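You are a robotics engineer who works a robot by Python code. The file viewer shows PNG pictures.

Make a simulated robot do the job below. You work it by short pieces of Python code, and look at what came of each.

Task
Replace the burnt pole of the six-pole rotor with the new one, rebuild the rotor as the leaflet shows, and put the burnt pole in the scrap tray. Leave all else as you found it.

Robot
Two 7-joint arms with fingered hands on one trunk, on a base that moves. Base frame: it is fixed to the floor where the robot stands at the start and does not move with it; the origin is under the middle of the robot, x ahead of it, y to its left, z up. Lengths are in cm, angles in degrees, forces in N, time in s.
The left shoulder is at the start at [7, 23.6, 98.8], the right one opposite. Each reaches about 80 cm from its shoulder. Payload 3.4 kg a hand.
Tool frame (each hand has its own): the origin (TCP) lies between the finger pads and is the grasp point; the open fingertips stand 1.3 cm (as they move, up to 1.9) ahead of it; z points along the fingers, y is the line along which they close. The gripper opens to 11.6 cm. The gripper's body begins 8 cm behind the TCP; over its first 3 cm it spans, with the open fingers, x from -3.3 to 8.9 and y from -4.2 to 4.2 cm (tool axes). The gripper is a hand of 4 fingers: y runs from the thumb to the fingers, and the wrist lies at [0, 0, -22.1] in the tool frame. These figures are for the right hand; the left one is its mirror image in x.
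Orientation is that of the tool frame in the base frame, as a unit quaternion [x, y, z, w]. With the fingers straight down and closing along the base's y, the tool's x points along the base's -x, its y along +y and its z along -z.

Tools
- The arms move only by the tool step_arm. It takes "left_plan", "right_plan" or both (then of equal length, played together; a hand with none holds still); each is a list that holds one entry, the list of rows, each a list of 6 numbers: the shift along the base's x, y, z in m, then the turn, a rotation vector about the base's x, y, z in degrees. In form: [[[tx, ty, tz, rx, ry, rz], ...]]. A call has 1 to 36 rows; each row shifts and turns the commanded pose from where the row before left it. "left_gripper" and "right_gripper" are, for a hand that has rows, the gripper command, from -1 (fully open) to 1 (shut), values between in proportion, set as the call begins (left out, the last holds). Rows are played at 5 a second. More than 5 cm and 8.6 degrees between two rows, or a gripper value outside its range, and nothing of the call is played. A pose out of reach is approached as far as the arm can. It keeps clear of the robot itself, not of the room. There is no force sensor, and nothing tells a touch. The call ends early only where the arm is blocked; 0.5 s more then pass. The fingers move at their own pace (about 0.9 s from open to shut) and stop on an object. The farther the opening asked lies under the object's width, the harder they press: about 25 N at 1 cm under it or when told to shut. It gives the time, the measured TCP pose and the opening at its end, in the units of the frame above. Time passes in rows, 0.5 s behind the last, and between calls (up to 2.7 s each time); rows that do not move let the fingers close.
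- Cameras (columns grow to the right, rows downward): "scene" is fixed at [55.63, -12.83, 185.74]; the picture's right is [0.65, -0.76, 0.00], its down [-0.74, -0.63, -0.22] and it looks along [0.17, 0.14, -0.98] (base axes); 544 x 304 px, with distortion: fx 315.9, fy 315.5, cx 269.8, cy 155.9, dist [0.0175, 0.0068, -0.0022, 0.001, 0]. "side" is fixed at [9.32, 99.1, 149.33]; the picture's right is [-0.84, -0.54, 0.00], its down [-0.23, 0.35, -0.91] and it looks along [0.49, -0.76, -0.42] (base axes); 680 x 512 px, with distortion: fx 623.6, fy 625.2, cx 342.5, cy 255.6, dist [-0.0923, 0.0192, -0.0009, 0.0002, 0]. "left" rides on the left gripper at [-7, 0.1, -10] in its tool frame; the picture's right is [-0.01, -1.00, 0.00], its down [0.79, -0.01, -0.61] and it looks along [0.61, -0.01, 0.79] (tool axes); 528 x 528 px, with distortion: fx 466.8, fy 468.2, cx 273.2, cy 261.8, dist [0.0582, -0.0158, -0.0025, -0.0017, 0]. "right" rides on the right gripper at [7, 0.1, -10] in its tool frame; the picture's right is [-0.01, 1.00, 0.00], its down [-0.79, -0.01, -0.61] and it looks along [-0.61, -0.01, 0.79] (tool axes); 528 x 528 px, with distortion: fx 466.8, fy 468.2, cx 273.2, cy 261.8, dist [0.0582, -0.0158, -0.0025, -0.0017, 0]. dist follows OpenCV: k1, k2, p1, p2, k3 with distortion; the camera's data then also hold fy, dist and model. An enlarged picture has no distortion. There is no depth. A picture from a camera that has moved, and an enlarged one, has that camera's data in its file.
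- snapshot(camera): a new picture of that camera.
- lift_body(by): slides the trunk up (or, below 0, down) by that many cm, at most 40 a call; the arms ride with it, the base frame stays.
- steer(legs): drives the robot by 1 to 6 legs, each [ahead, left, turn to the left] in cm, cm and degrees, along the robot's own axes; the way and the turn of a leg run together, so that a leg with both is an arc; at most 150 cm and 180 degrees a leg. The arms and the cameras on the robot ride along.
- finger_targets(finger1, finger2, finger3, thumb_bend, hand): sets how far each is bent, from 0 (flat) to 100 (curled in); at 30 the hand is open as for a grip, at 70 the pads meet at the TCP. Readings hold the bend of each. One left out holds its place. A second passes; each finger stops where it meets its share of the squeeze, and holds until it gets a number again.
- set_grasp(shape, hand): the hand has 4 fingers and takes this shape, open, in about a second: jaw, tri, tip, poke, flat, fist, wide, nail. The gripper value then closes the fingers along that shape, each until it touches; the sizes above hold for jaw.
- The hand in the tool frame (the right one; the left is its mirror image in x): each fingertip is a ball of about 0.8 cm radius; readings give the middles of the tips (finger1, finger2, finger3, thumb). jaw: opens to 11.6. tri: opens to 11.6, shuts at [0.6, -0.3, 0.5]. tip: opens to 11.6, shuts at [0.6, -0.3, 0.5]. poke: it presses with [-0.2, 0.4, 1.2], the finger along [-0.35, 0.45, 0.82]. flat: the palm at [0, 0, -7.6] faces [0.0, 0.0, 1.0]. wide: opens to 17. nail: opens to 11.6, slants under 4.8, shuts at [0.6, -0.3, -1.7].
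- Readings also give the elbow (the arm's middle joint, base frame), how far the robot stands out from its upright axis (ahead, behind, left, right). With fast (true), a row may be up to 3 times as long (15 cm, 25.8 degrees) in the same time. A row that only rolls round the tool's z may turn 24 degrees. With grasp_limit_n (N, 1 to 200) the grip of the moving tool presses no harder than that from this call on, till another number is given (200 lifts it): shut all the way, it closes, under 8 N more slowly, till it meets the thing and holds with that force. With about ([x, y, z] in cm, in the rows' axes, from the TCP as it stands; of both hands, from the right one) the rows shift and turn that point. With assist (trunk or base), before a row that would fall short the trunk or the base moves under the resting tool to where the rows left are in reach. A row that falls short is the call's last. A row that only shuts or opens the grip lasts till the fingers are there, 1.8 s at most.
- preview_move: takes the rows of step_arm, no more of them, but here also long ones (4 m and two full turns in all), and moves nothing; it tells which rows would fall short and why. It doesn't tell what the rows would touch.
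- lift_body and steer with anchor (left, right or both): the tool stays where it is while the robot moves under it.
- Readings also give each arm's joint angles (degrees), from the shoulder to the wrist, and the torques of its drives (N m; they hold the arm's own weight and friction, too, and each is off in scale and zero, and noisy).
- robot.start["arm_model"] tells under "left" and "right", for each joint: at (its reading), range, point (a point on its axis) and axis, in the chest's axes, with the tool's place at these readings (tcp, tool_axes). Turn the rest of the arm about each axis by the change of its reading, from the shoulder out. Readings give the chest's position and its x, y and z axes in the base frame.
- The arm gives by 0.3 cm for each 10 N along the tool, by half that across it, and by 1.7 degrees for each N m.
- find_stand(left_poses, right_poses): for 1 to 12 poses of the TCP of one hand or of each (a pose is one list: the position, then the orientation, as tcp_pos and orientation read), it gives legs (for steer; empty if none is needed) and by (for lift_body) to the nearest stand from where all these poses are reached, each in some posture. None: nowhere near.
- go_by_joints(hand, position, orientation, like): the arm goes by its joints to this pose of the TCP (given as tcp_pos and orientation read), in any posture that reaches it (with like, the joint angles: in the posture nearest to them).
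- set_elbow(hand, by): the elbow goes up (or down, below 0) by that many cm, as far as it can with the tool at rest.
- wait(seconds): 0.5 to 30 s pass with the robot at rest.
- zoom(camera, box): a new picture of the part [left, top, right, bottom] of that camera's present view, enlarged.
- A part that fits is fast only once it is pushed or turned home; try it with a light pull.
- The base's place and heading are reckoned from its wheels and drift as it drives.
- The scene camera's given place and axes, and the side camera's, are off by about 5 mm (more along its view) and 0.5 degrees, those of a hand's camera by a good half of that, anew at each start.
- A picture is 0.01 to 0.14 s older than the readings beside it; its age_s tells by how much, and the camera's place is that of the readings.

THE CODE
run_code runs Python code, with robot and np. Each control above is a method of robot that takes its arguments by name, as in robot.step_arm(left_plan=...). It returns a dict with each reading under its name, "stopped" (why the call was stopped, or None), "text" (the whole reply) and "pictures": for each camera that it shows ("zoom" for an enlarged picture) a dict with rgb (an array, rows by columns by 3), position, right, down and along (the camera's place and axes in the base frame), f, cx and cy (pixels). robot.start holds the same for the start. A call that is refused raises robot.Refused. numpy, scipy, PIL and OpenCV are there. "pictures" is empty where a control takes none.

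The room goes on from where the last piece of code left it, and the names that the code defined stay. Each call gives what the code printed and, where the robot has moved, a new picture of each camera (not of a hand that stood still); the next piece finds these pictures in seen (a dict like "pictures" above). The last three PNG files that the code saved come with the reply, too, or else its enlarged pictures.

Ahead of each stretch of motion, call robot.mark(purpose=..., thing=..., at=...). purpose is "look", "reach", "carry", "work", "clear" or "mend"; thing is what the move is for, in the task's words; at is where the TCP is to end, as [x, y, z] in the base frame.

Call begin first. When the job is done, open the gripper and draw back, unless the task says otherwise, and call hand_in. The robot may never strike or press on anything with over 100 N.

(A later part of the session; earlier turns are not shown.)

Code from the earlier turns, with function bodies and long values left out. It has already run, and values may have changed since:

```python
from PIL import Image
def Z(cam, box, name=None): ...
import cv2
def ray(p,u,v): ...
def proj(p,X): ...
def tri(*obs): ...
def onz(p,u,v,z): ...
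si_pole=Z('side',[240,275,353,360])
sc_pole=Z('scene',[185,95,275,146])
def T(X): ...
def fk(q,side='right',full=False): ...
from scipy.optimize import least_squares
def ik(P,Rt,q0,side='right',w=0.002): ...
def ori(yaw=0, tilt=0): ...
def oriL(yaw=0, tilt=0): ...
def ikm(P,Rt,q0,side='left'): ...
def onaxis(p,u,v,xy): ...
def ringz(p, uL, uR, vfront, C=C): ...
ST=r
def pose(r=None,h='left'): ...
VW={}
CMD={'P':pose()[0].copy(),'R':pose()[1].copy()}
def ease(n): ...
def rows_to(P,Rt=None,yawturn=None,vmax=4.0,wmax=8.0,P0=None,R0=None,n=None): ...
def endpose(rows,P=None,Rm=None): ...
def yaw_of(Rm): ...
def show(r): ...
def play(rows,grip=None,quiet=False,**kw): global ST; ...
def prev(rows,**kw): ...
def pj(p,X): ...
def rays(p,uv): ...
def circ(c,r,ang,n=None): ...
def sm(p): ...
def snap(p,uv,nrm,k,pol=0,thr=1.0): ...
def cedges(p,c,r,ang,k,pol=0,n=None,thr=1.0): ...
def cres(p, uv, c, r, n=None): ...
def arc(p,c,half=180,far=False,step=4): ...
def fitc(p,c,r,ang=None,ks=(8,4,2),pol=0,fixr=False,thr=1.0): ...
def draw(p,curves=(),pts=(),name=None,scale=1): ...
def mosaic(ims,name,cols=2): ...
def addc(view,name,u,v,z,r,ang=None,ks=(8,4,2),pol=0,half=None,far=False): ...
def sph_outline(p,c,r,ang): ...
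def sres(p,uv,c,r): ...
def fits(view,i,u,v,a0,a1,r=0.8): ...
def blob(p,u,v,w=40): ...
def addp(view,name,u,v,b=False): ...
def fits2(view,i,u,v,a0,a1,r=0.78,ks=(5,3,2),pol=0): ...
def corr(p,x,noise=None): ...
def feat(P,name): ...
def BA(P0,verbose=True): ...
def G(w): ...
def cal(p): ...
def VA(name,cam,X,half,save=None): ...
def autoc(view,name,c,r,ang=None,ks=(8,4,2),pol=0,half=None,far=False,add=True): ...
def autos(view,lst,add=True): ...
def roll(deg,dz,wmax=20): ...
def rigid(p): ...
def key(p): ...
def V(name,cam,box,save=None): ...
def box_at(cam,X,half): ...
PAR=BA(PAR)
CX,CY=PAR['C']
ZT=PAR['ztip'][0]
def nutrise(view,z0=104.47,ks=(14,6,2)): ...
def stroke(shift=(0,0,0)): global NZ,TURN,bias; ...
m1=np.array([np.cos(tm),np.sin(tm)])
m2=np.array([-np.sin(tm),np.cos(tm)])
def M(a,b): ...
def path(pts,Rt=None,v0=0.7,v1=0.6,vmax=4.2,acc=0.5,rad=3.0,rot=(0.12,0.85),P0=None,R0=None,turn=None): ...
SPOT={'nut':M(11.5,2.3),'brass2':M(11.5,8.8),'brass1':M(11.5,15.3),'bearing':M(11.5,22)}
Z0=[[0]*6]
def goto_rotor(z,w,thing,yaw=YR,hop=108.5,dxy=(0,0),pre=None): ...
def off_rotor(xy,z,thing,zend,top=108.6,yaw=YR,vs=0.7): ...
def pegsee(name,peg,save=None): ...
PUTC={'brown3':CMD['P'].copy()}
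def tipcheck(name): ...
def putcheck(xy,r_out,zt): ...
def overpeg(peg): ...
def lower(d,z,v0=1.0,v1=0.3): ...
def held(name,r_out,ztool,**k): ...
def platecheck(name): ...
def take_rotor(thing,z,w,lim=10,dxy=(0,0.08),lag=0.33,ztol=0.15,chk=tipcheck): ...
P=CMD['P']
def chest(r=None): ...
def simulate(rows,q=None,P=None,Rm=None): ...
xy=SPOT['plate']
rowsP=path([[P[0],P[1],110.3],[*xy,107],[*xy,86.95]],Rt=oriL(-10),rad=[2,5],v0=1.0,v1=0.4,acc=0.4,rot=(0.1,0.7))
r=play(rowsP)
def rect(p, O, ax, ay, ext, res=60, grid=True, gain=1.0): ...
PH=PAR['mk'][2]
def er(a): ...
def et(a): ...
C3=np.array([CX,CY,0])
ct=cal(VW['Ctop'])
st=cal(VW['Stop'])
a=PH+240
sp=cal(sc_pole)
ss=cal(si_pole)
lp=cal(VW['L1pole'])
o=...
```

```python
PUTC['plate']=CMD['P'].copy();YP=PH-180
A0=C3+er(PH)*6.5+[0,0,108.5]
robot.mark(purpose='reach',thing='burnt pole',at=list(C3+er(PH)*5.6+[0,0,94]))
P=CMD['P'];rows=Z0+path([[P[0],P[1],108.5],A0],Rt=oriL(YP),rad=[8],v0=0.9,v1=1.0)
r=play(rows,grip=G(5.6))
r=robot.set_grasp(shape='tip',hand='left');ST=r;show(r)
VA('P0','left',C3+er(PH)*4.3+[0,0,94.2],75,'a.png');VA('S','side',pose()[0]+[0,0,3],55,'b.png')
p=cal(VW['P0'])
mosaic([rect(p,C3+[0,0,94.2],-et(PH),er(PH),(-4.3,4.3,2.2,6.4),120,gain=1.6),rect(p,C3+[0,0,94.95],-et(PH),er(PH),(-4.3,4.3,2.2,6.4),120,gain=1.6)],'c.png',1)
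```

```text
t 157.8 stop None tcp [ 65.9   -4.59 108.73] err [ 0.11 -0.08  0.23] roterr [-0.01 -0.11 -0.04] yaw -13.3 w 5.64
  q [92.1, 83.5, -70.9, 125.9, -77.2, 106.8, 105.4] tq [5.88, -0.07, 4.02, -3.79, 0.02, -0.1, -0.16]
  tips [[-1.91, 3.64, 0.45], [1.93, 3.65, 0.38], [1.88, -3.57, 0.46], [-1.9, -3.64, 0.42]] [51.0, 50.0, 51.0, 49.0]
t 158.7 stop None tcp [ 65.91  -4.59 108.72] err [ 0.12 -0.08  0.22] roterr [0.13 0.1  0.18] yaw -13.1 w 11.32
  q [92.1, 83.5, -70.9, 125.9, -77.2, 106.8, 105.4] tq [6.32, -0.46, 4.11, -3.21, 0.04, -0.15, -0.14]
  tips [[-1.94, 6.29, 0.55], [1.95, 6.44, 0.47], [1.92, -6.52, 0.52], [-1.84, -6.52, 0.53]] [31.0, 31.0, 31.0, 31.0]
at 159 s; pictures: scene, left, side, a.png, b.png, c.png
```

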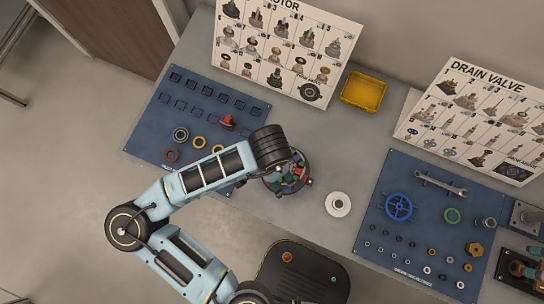

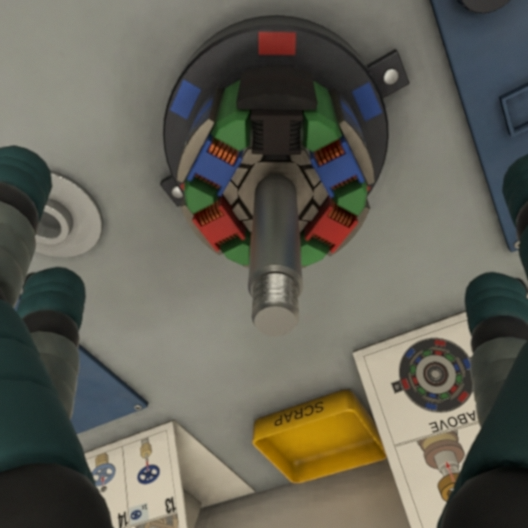

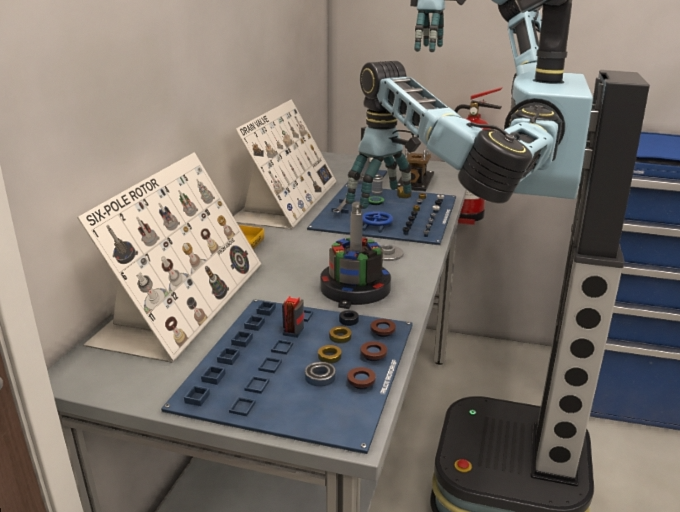

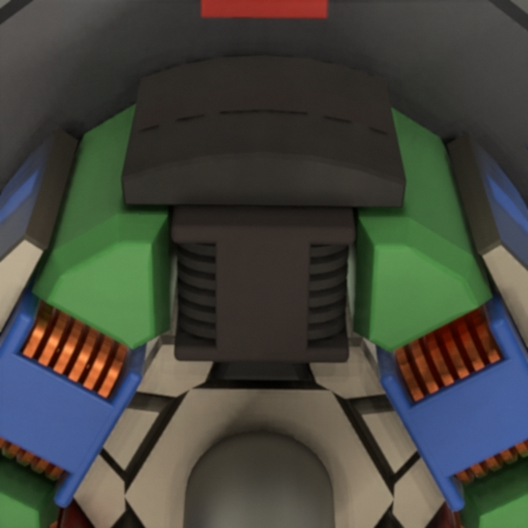

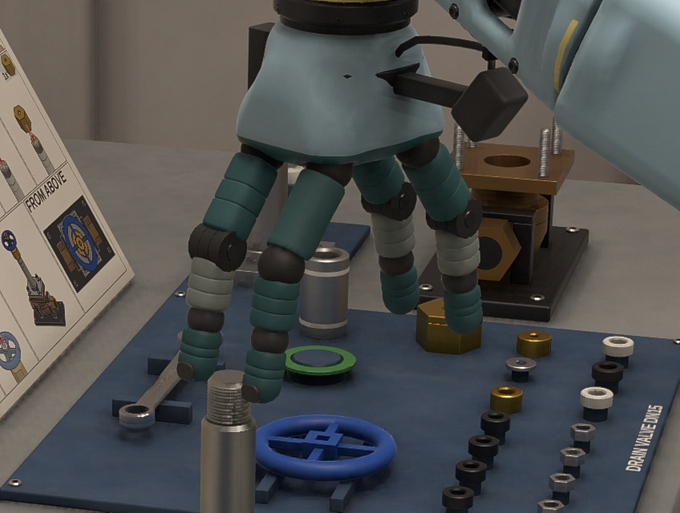

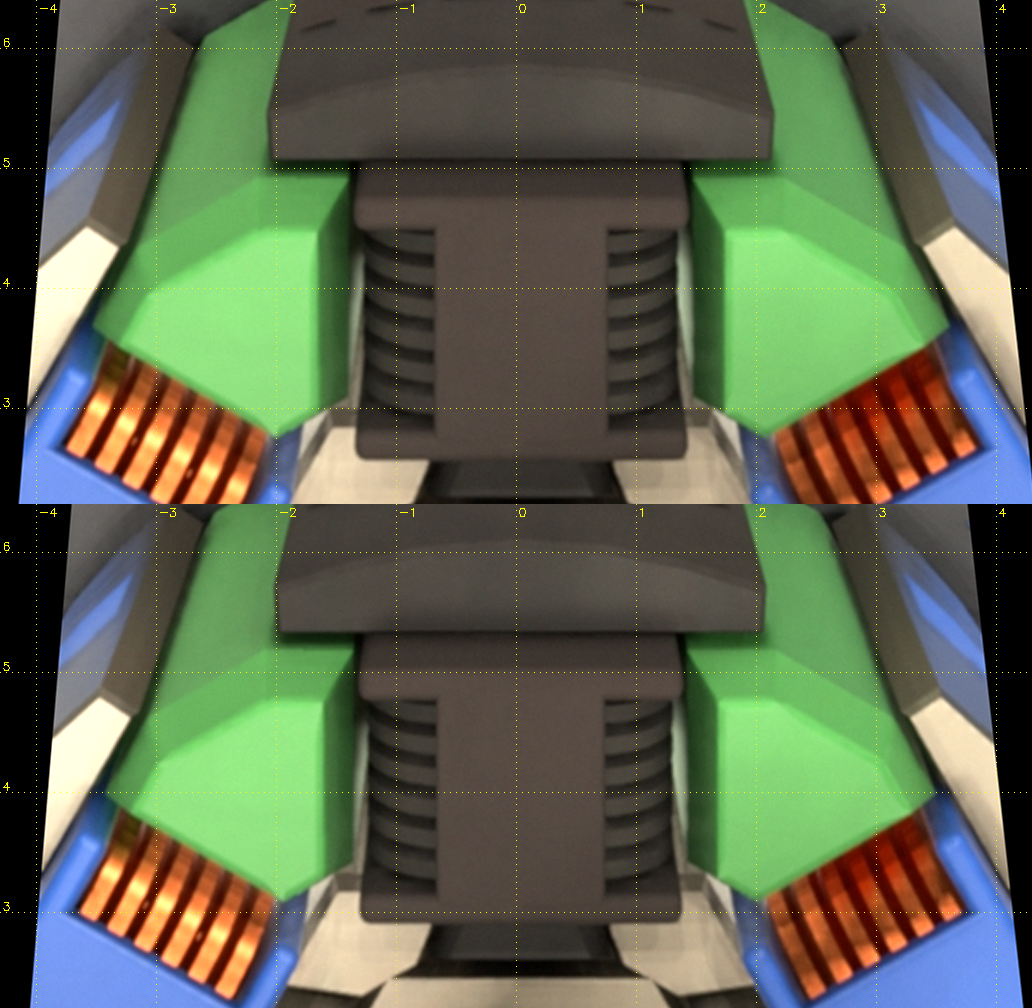

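```python
RP=oriL(YP,30)
ball=C3+er(PH)*5.6+[0,0,93.4]
tcp=ball-RP@[-1.0,0,0.5]
pre=tcp-RP[:,2]*3.0
rows=path([pre],Rt=RP,v0=1.2,v1=0.8,rot=(0,0.8));print(len(rows),pre)
for o in simulate(rows)[::2]: print(*o)
rr=prev(rows+rows_to(tcp,P0=pre,n=1)+rows_to(tcp+[0,0,8.5],P0=tcp,n=2))
```

```text
7 [65.80341012 -4.51523216 96.93108891]
[ 65.8  -4.5 107.1] [ 91.  87. -72. 129. -79. 101. 104.] 0.0 [ 37.   7. 121.] 25.9
[ 65.8  -4.5 103.4] [ 88. 103. -79. 138. -85.  79.  97.] 0.01 [ 30.   5. 121.] 23.5
[65.8 -4.5 99.3] [ 85. 116. -91. 144. -92.  56.  89.] 0.01 [ 25.   2. 121.] 22.2
[65.8 -4.5 96.9] [ 83. 115. -95. 143. -97.  51.  89.] 0.0 [ 25.   2. 121.] 20.9
every row is in reach
left fingertips at the last pose, as now bent (base frame): [[64.4, -10.9, 101.6], [67.6, -11.7, 103.5], [70.5, 1.0, 103.6], [67.3, 1.7, 101.7]]
at 159 s; pictures: scene, side
```

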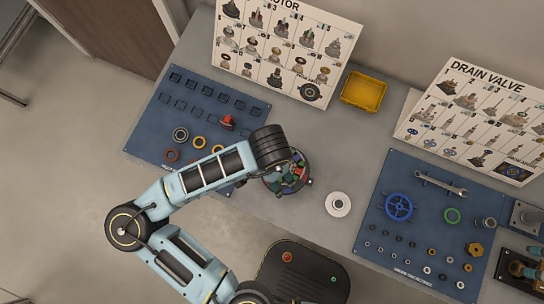

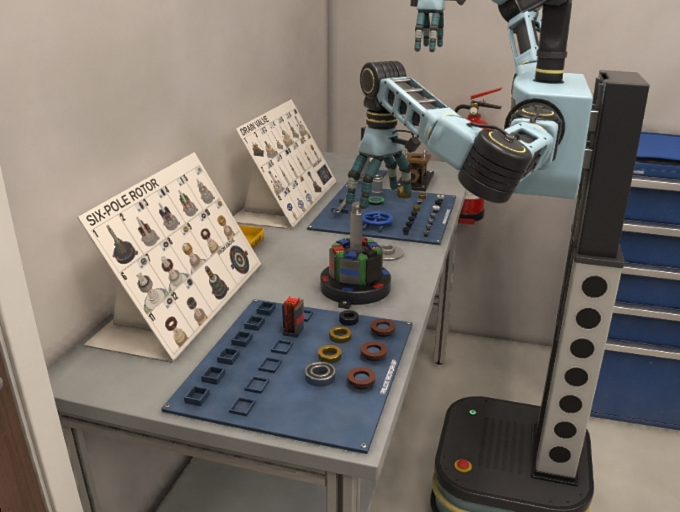

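```python
V('Ltray','left',[240,350,400,510],'a.png');V('Ctray','scene',[330,60,400,120],'b.png')
ctr=cal(VW['Ctray']);ltr=cal(VW['Ltray'])
for z in (88,88.5): print(z,[onz(ctr,u,v,z) for u,v in ((207,55),(381,125),(325,261),(147,187))])
```

```text
88 [array([112.56,  -1.72,  88.  ]), array([116.  , -13.32,  88.  ]), array([106.06, -16.09,  88.  ]), array([102.65,  -4.39,  88.  ])]
88.5 [array([112.26,  -1.78,  88.5 ]), array([115.68, -13.31,  88.5 ]), array([105.8 , -16.07,  88.5 ]), array([102.41,  -4.43,  88.5 ])]
at 159 s; pictures: a.png, b.png
```

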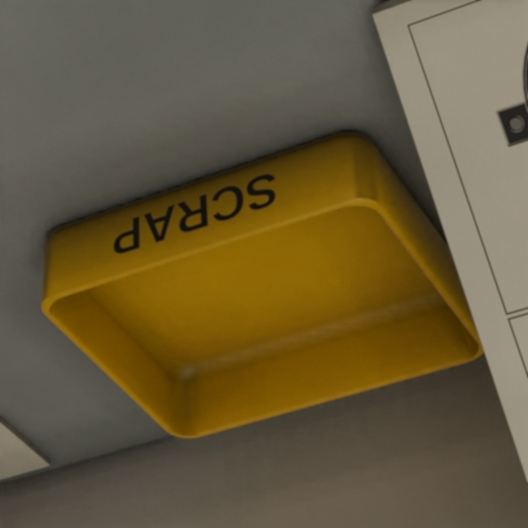

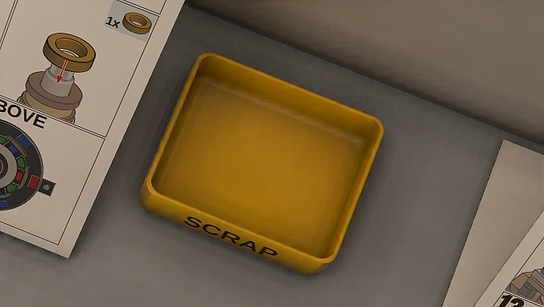

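```python
print('tray',[tri((ctr,*a),(ltr,*b)) for a,b in (((381,125),(186,437)),((325,261),(45,307)),((147,187),(372,203)))])
pre=tcp+er(PH)*0.7+[0,0,2.6]
rows=path([pre],Rt=RP,v0=1.2,v1=0.8,rot=(0,0.9))
r=play(rows,grip=G(5.2));print(r['left_elbow'])
VA('P1','left',C3+er(PH)*5.3+[0,0,94],170,'a.png');VA('S','side',C3+er(PH)*5.3+[0,0,96],43,'b.png')
```

```text
tray [(array([115.95, -13.18,  88.15]), [0.14, 0.14]), (array([105.83, -16.07,  88.44]), [0.01, 0.01]), (array([102.52,  -4.35,  88.29]), [0.06, 0.06])]
t 160.9 stop None tcp [66.28 -4.77 97.3 ] err [-0.3  -0.07  0.37] roterr [-0.01  0.14  0.08] yaw -13.2 w 5.17
  q [80.4, 113.9, -91.1, 143.3, -96.3, 51.0, 91.1] tq [1.81, 1.18, 3.81, -1.95, 0.09, -0.53, -0.13]
  tips [[-1.85, 3.35, 0.54], [1.86, 3.4, 0.51], [1.88, -3.38, 0.55], [-1.85, -3.49, 0.39]] [52.0, 52.0, 52.0, 52.0]
[25.82, 1.93, 121.45]
at 161 s; pictures: scene, left, side, a.png, b.png
```

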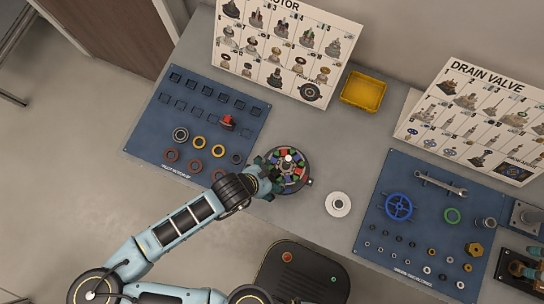

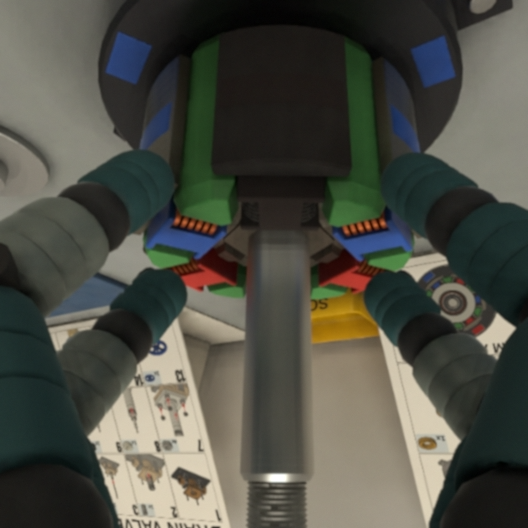

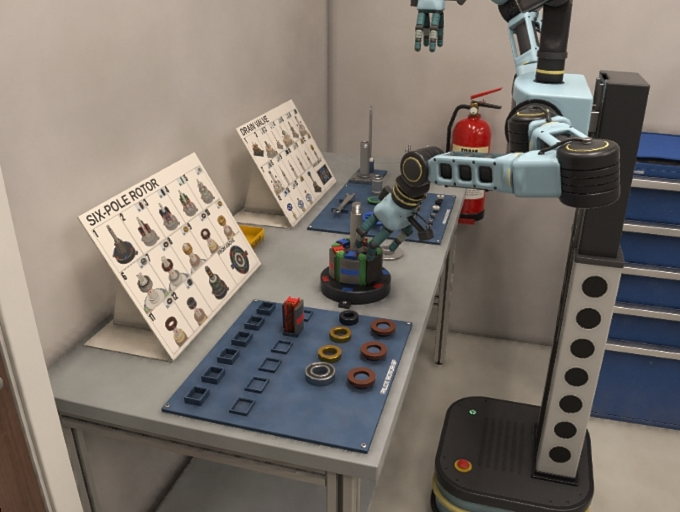

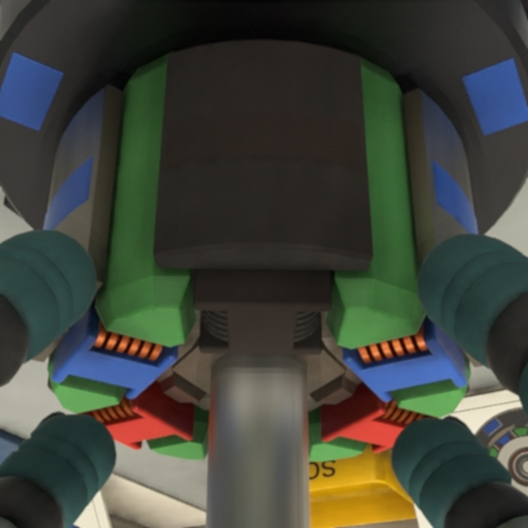

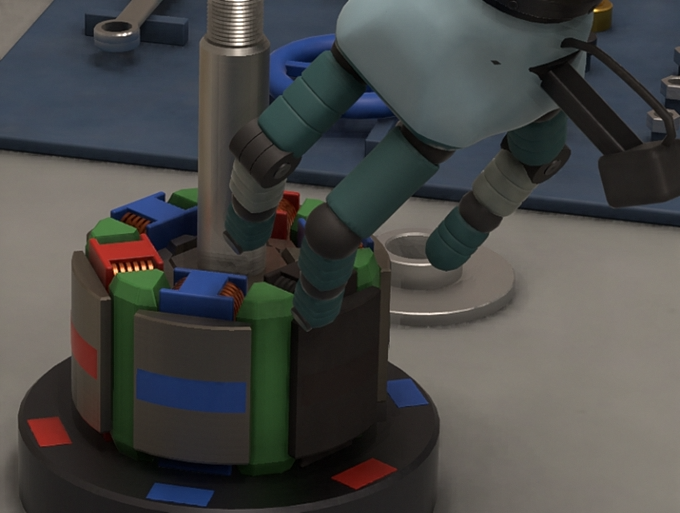

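```python
V('P1a','left',[180,110,380,310],'a.png');V('P1m','left',[80,0,480,400]);V('P1s','left',[200,380,348,528],'b.png')
for n,k in (('m1',60),('m5',-60)):
    p=cal(VW['P1m']);X=C3+er(PH+k)*PAR['mk'][1]+[0,0,PAR['mk'][0]];u,v=pj(p,X)[0];b=blob(p,u,v);print(n,(u,v),b)
p=cal(VW['P1a']);q=cal(VW['P0'])
for nm,(rho,tau,z) in dict(a=(5.45,2.1,94.2),b=(5.45,-2.1,94.2),c=(5.08,2.08,94.2),d=(5.08,-2.08,94.2)).items():
    X=C3+er(PH)*rho+et(PH)*tau+[0,0,z];print(nm,pj(p,X).round(1),pj(q,X).round(1))
Image.fromarray(np.clip(cv2.resize(VW['P1a']['rgb'],None,fx=2,fy=2)*2.0,0,255).astype(np.uint8)).save('a.png')
Image.fromarray(np.clip(cv2.resize(VW['P0']['rgb'],None,fx=2,fy=2)*2.0,0,255).astype(np.uint8)).save('c.png')
```

```text
m1 (np.float64(63.44222783258837), np.float64(76.13570701632182)) [63.65515841 76.7469537 ]
m5 (np.float64(464.3982542061144), np.float64(80.6037154615604)) [465.35905902  81.22368964]
a [[ 80.3 143.7]] [[119.4 178.5]]
b [[449.9 147.8]] [[402.2 181.7]]
c [[ 85.8 162.1]] [[121.7 203.3]]
d [[443.3 166.1]] [[399.3 206.4]]
at 161 s; pictures: b.png, a.png, c.png
```

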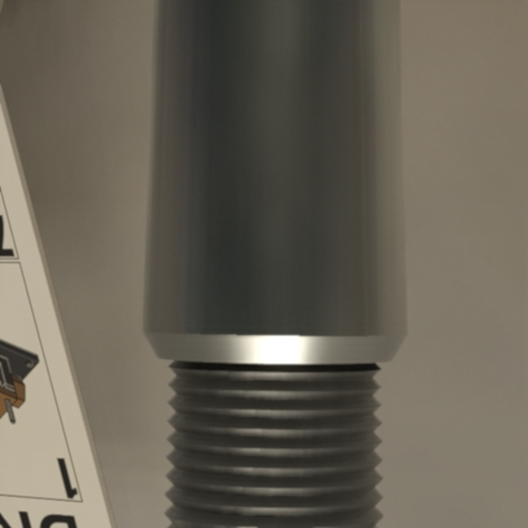

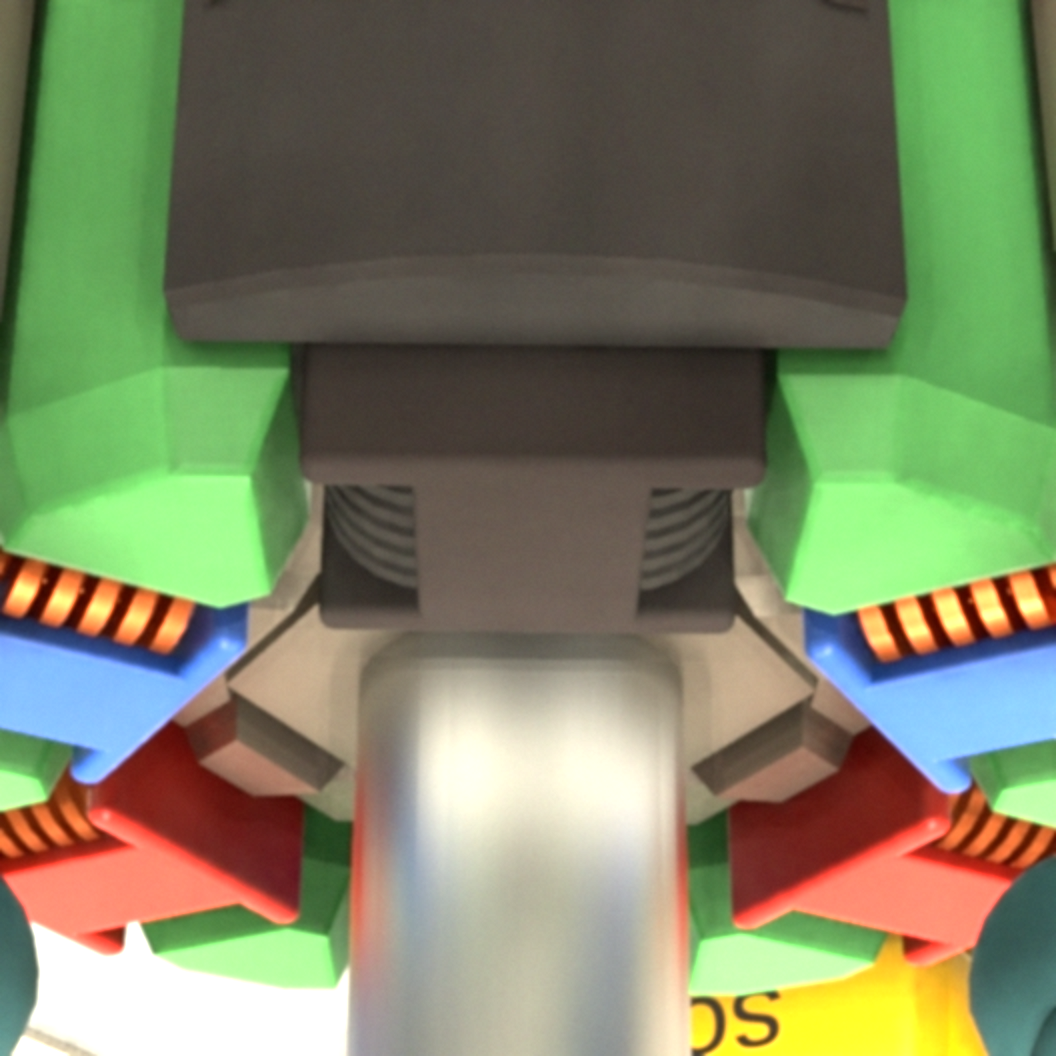

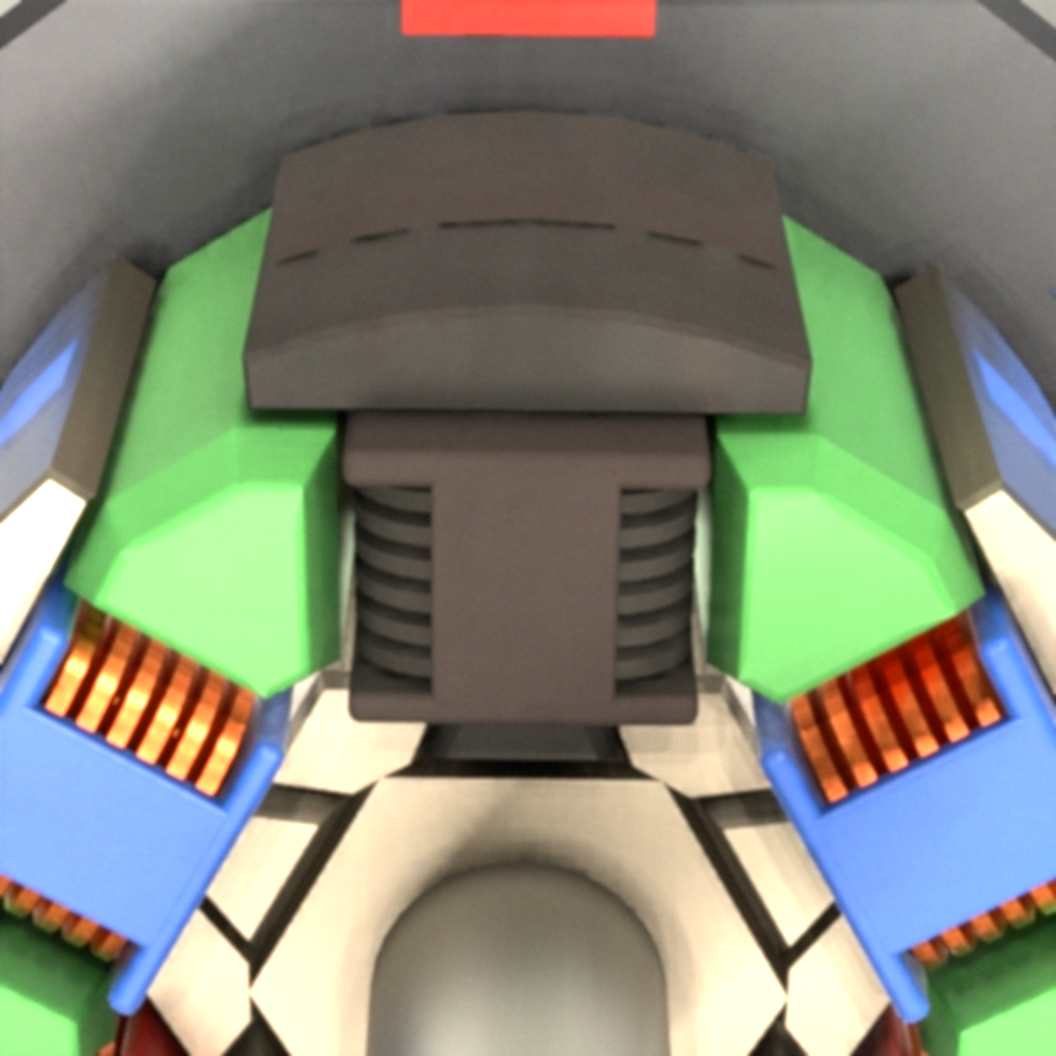

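```python
def loc(X): X=np.array(X)-C3;return np.array([X@er(PH),X@et(PH),X[2]]).round(2)
def glob(rho,tau,z): return C3+er(PH)*rho+et(PH)*tau+[0,0,z]
LM={}
for n,a,b in (('a',(82,147),(122,178)),('b',(453,150),(405,180)),('c',(91,169),(125,203.5)),('d',(444,173),(402,206)),('wa',(82,183),(118,213.5)),('wb',(451,187.5),(407,216)),('ba',(208,243.5),(216.5,243)),('bb',(325,243.5),(310,243)),('ia',(209,315),(217,361)),('ib',(319,316),(307,362))):
    X,e=tri((p,*a),(q,*b));LM[n]=X;print(n,loc(X),e)
r=robot.finger_targets(finger1=53,thumb_bend=53,finger2=28,finger3=28,hand='left');ST=r;show(r)
```

```text
a [ 5.48  2.06 94.27] [0.01, 0.01]
b [ 5.49 -2.13 94.26] [0.0, 0.0]
c [ 5.12  2.01 94.32] [0.01, 0.01]
d [ 5.12 -2.09 94.32] [0.02, 0.02]
wa [ 5.01  2.12 94.44] [0.0, 0.0]
wb [ 5.03 -2.17 94.45] [0.01, 0.01]
ba [ 4.84  0.64 95.12] [0.0, 0.0]
bb [ 4.84 -0.71 95.11] [0.01, 0.01]
ia [ 2.98  0.66 95.11] [0.02, 0.02]
ib [ 2.97 -0.74 95.11] [0.0, 0.0]
t 162.3 stop None tcp [66.31 -4.75 97.31] err [-0.27 -0.05  0.38] roterr [-0.01  0.14  0.08] yaw -13.2 w 5.09
  q [80.5, 113.9, -91.2, 143.3, -96.3, 51.1, 91.1] tq [1.45, 0.84, 3.73, -1.78, 0.03, -0.59, -0.16]
  tips [[-1.83, 3.27, 0.54], [1.9, 4.77, 0.62], [1.8, -4.79, 0.63], [-1.88, -3.32, 0.42]] [53.0, 43.0, 42.0, 53.0]
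at 162 s; pictures: scene, side
```

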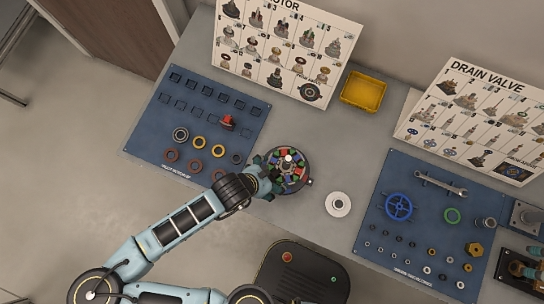

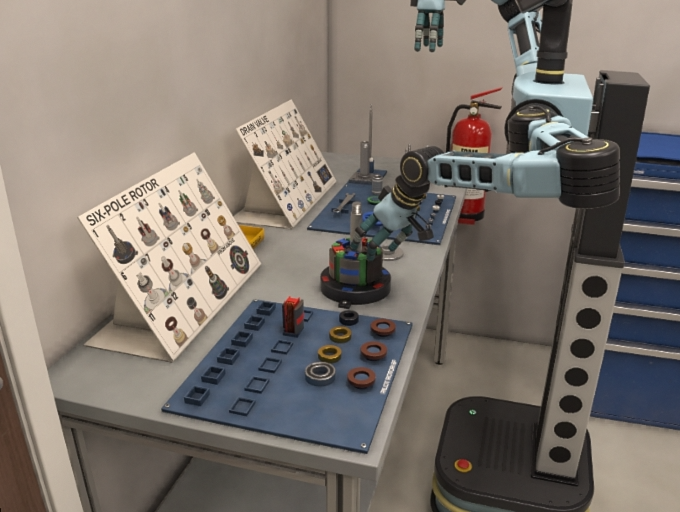

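```python
RP=oriL(YP,33)
def tcp_for(ball,Rm,bt=(-1.9,0,0.48)): return np.array(ball)-Rm@np.array(bt)
tcp=tcp_for(glob(5.8,-0.03,93.4),RP)-np.array([-0.27,-0.05,0.36])
r=play(Z0*3,grasp_limit_n=25)
assert max(r['left_bend'][1:3])<36, r['left_bend']
r=play(path([tcp],Rt=RP,v0=0.8,v1=0.35,acc=0.3,rot=(0,0.7)))
V('P2','left',[130,20,420,310],'a.png');VA('S','side',C3+er(PH)*5.3+[0,0,94],43,'b.png')
p2=cal(VW['P2']);print({n:pj(p2,X)[0].round(1) for n,X in LM.items()})
```

```text
t 163.6 stop None tcp [66.31 -4.76 97.31] err [-0.27 -0.06  0.38] roterr [-0.01  0.14  0.08] yaw -13.2 w 5.09
  q [80.5, 113.9, -91.2, 143.3, -96.3, 51.1, 91.1] tq [1.86, 0.88, 3.95, -1.4, 0.05, -0.53, -0.21]
  tips [[-1.83, 3.27, 0.54], [1.95, 6.49, 0.51], [1.87, -6.56, 0.52], [-1.88, -3.32, 0.42]] [53.0, 31.0, 30.0, 53.0]
t 165.1 stop None tcp [68.03 -4.85 94.59] err [-0.01  0.05  0.11] roterr [ 0.1  -0.01  0.01] yaw -13.3 w 5.07
  q [77.7, 109.8, -97.3, 140.2, -104.4, 41.8, 94.0] tq [1.65, 1.18, 3.5, -1.66, -0.02, -0.68, -0.12]
  tips [[-1.83, 3.27, 0.54], [1.9, 6.74, 0.4], [1.99, -6.8, 0.42], [-1.88, -3.32, 0.42]] [53.0, 28.0, 28.0, 53.0]
{'a': array([ 98.3, 364.9]), 'b': array([414.8, 367. ]), 'c': array([105.9, 379.3]), 'd': array([407.7, 382.3]), 'wa': array([ 98.7, 390.5]), 'wb': array([412.4, 393.9]), 'ba': array([205.9, 442.7]), 'bb': array([305.6, 443. ]), 'ia': array([211.9, 481.4]), 'ib': array([301.2, 482.5])}
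at 165 s; pictures: scene, left, side, a.png, b.png
```

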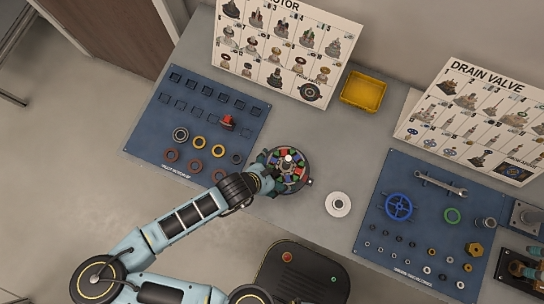

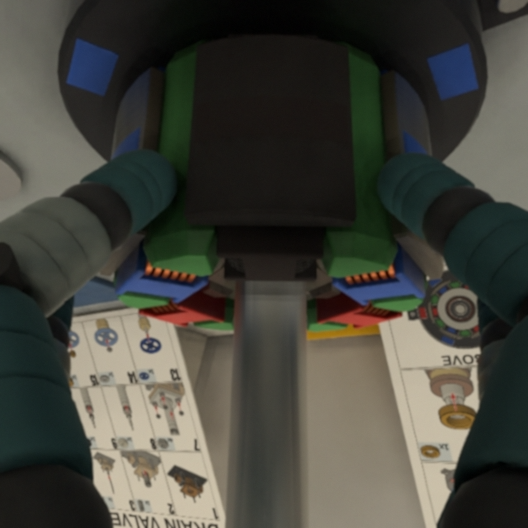

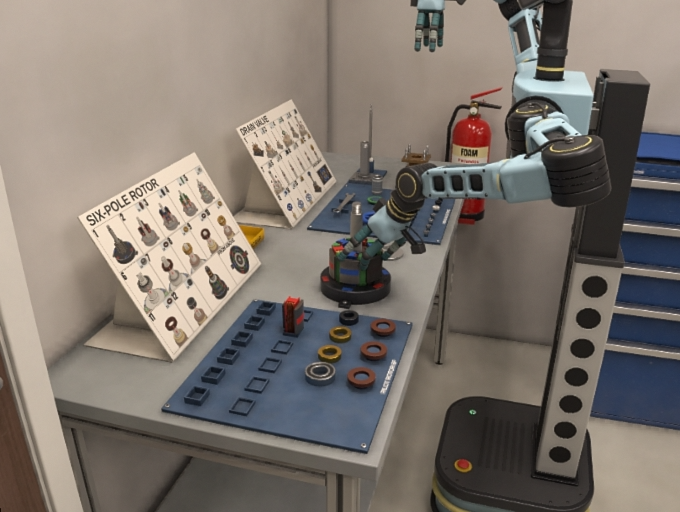

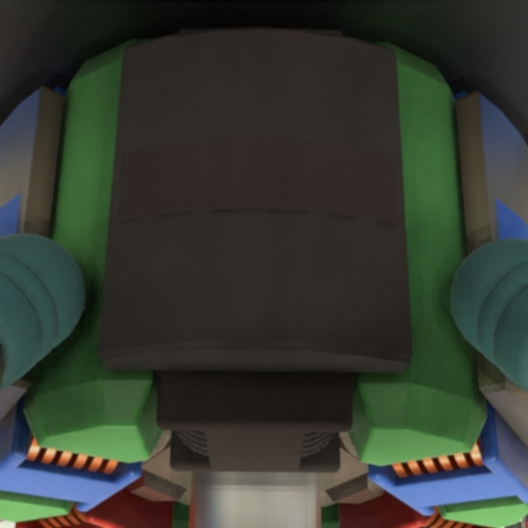

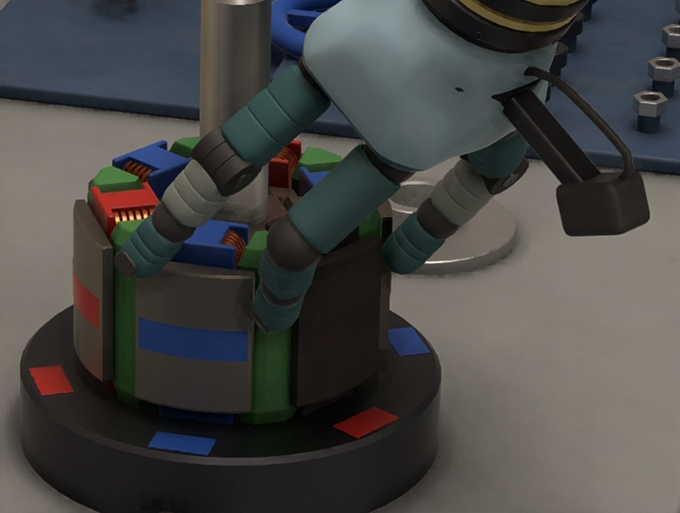

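```python
def locate(obs):
    # obs: (view, X, (u,v)); solves the hand's true offset from its reading
    def f(d):
        o=[]
        for v,X,uv in obs:
            q=cal(VW[v]);q['position']=q['position']+d;o.append((pj(q,X)[0]-uv))
        return np.concatenate(o)
    s=least_squares(f,np.zeros(3));print('offset',s.x.round(3),'res',s.fun.round(1));return s.x
def marks(view,ks=(60,-60)):
    p=cal(VW[view]);o=[]
    for k in ks:
        X=C3+er(PH+k)*PAR['mk'][1]+[0,0,PAR['mk'][0]];o.append((view,X,blob(p,*pj(p,X)[0])))
    return o
V('P2m','left',[50,0,500,450]);V('P2a','left',[170,140,380,350])
Image.fromarray(np.clip(cv2.resize(VW['P2a']['rgb'],None,fx=2,fy=2)*2.0,0,255).astype(np.uint8)).save('a.png')
ob=marks('P2m');d1=locate(ob)
ob2=[('P2',LM['a'],(100,357)),('P2',LM['b'],(412,360)),('P2',LM['c'],(108,370)),('P2',LM['d'],(404,373))];d2=locate(ob2);d3=locate(ob+ob2)
P,Rm=VW['P2']['tool']
for d in (d1*0,d1,d2,d3): print([loc(P+d+Rm@t) for t in VW['P2']['tips'][[0,3]]])
autos('P2',[(0,-90,30),(3,150,270)],add=False)
```

```text
offset [-0.037  0.001  0.129] res [-0.   0.4  0.  -0.4]
offset [-0.133  0.044  0.187] res [ 0.3 -0.4 -0.6 -1.4 -0.3  1.   0.5  0.9]
offset [-0.09   0.031  0.168] res [ 0.3  0.8 -1.5 -0.  -0.2 -0.6  0.2 -1.5 -0.7  0.9  1.3  0.8]
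[array([ 5.5 ,  3.09, 93.12]), array([ 5.57, -3.5 , 93.22])]
[array([ 5.54,  3.09, 93.25]), array([ 5.61, -3.5 , 93.35])]
[array([ 5.64,  3.07, 93.31]), array([ 5.71, -3.52, 93.41])]
[array([ 5.6 ,  3.08, 93.29]), array([ 5.67, -3.51, 93.39])]
P2 tip 0 [ 0.05  0.03 -0.04] 30 0.3
P2 tip 3 [0.02 0.06 0.01] 30 0.47
at 165 s; pictures: a.png
```

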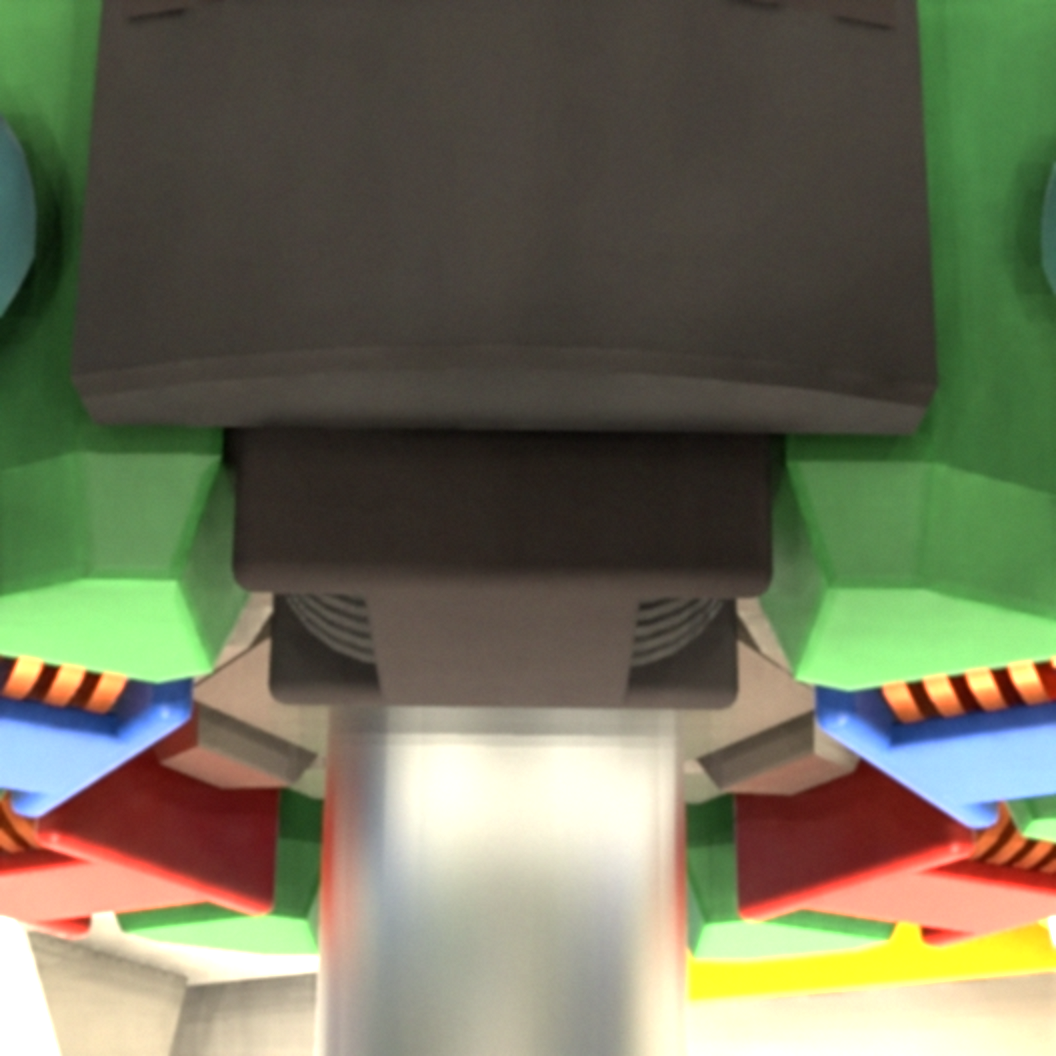

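```python
print(locate([('P2a',LM['a'],(36.5,190)),('P2a',LM['b'],(468.5,193.5))]+ob))
r=robot.finger_targets(finger1=70,thumb_bend=70,hand='left');ST=r;show(r)
V('P3','left',[130,20,420,310]);VA('S','side',C3+er(PH)*5.3+[0,0,94],43)
mosaic([np.clip(VW['P3']['rgb']*1.6,0,255).astype(np.uint8),VW['S']['rgb'][:528,-604:-76]],'a.png',2)
```

```text
offset [-0.054  0.028  0.194] res [ 0.6  0.7 -0.   0.1 -0.2 -0.9 -1.4 -1.7]
[-0.05433002  0.02821248  0.19373228]
t 166.4 stop None tcp [67.78 -4.52 94.81] err [-0.26  0.38  0.33] roterr [0.33 0.1  0.08] yaw -13.2 w 3.79
  q [77.8, 109.9, -96.9, 140.2, -104.1, 42.4, 93.7] tq [1.64, -1.97, 2.62, 1.51, 1.04, -1.12, -0.01]
  tips [[-1.91, 3.18, 0.95], [1.9, 6.74, 0.4], [1.99, -6.8, 0.42], [-1.75, -2.13, 0.91]] [53.0, 28.0, 28.0, 66.0]
at 166 s; pictures: scene, left, side, a.png
```

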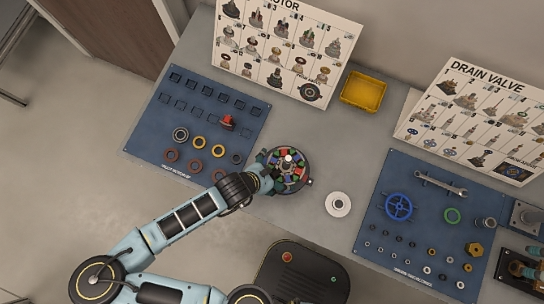

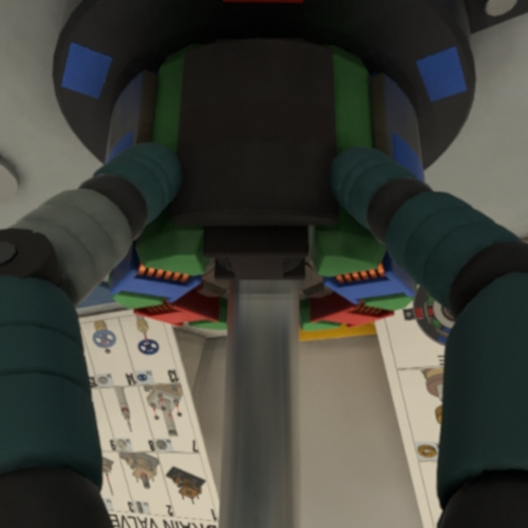

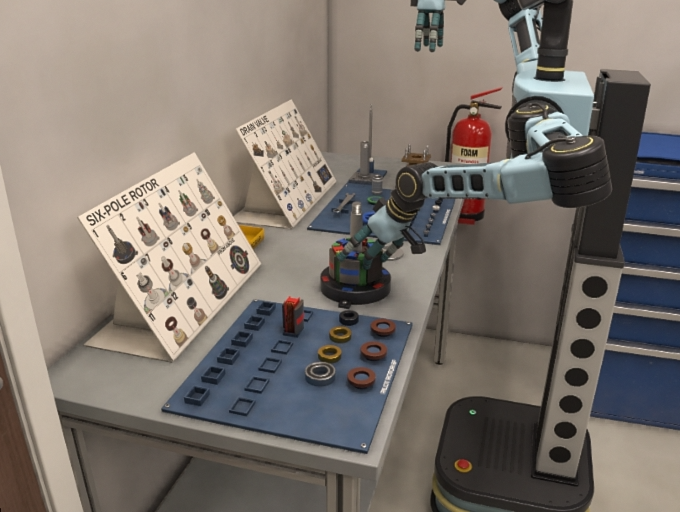

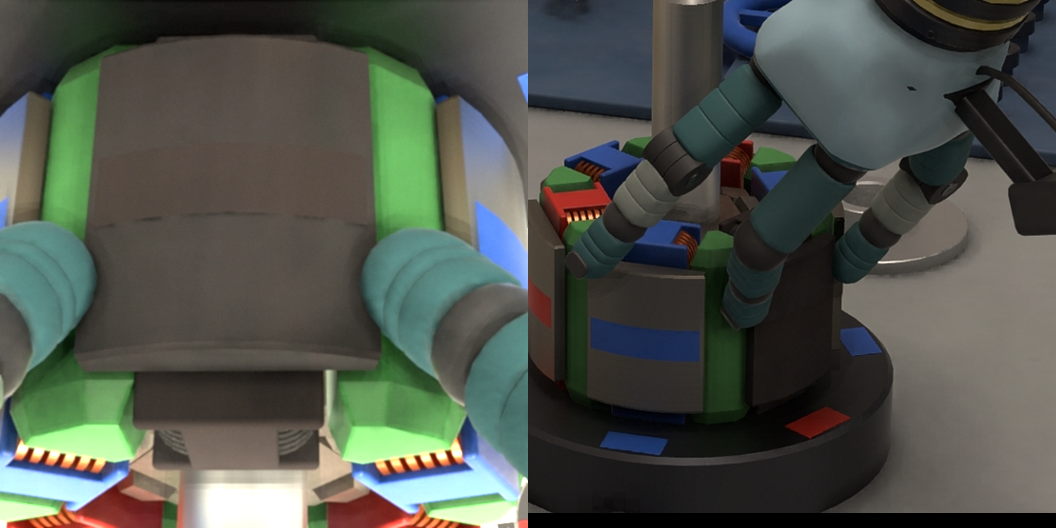

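```python
V('P3m','left',[40,0,490,450]);V('P3a','left',[100,90,440,350])
Image.fromarray(np.clip(cv2.resize(VW['P3a']['rgb'],None,fx=2,fy=2)*1.8,0,255).astype(np.uint8)).save('a.png')
ob=marks('P3m');d=locate(ob);P,Rm=VW['P3']['tool']
print([loc(P+d+Rm@t) for t in VW['P3']['tips'][[0,3]]], 'tcp',loc(P+d),'cmd',loc(CMD['P']))
autos('P3',[(0,-90,30),(3,150,270)],add=False)
VA('S','side',C3+er(PH)*5.3+[0,0,94],43,'b.png');
```

```text
offset [ 0.016 -0.025 -0.027] res [-0.   0.1  0.  -0.1]
[array([ 5.52,  2.74, 93.  ]), array([ 5.55, -2.57, 93.05])] tcp [ 4.45 -0.43 94.84] cmd [ 4.22 -0.14 94.48]
P3 tip 0 [ 0.04  0.05 -0.04] 30 0.33
P3 tip 3 [ 0.06  0.04 -0.02] 25 0.85
at 166 s; pictures: a.png, b.png
```

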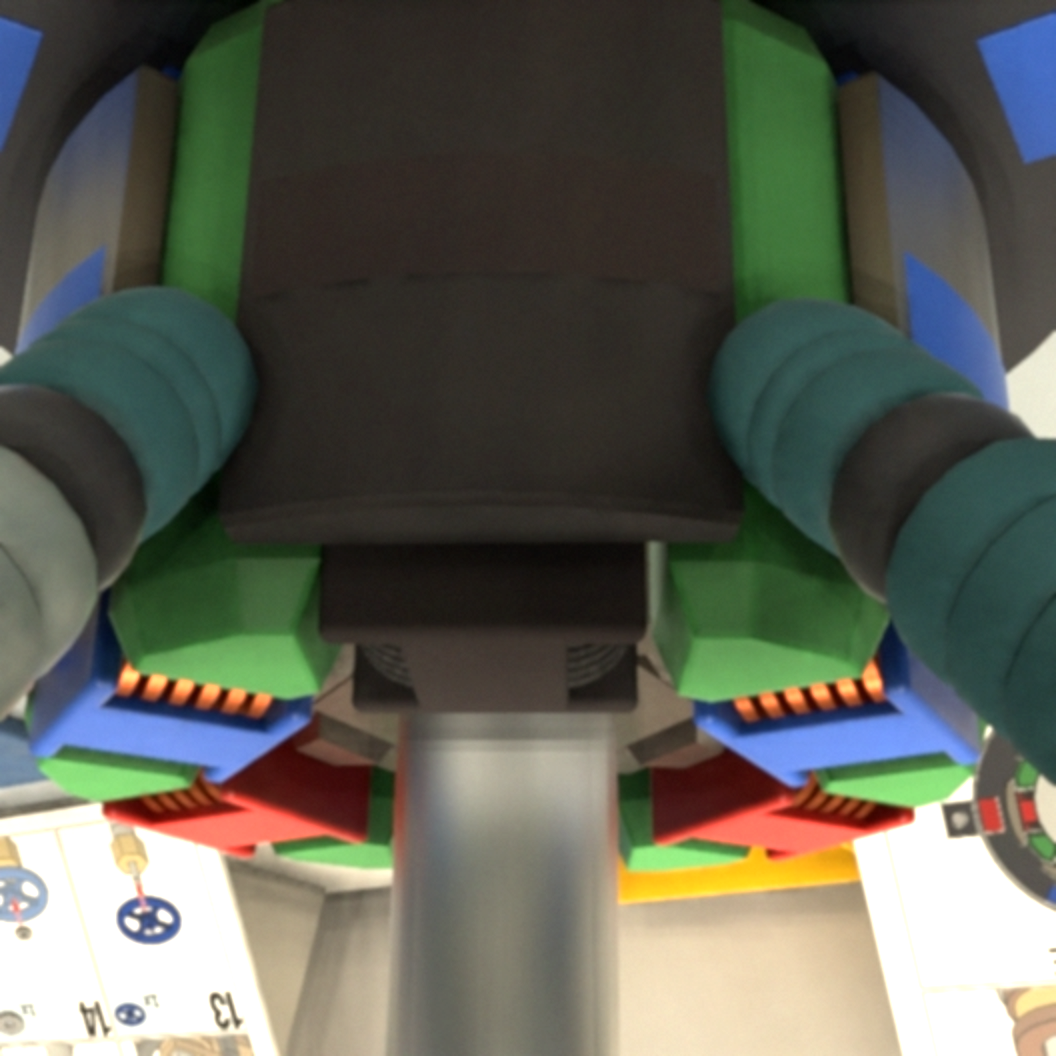

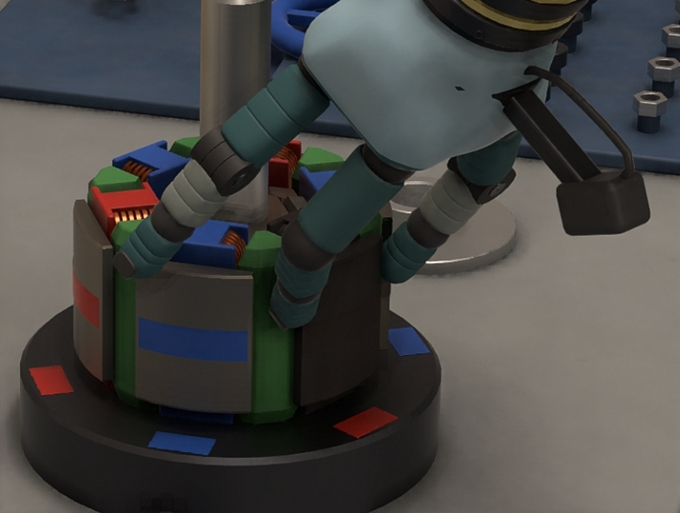

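```python
robot.mark(purpose='carry',thing='burnt pole',at=[107.8,-10.6,92.2])
P=CMD['P'];a=P+er(PH)*0.27-et(PH)*0.33+[0,0,0.3]
r=play(rows_to(a,n=1)+path([a+[0,0,2.0]],P0=a,v0=0.35,v1=0.5,acc=0.15))
V('P4','left',[100,0,440,340]);VA('S','side',C3+er(PH)*4+[0,0,94],43)
mosaic([np.clip(VW['P4']['rgb']*1.6,0,255).astype(np.uint8),VW['S']['rgb'][:528,-604:-76]],'a.png',2)
```

```text
t 168.2 stop None tcp [67.83 -4.57 97.03] err [-0.03 -0.05  0.25] roterr [ 0.    0.14 -0.01] yaw -13.3 w 1.33
  q [79.1, 112.0, -93.3, 141.2, -98.7, 45.5, 91.2] tq [1.86, 1.33, 4.02, -1.9, 0.13, -0.73, -0.15]
  tips [[-1.9, 2.01, 0.8], [1.9, 6.74, 0.4], [1.99, -6.8, 0.42], [-1.8, -0.85, 0.67]] [61.0, 28.0, 28.0, 70.0]
at 168 s; pictures: scene, left, side, a.png
```

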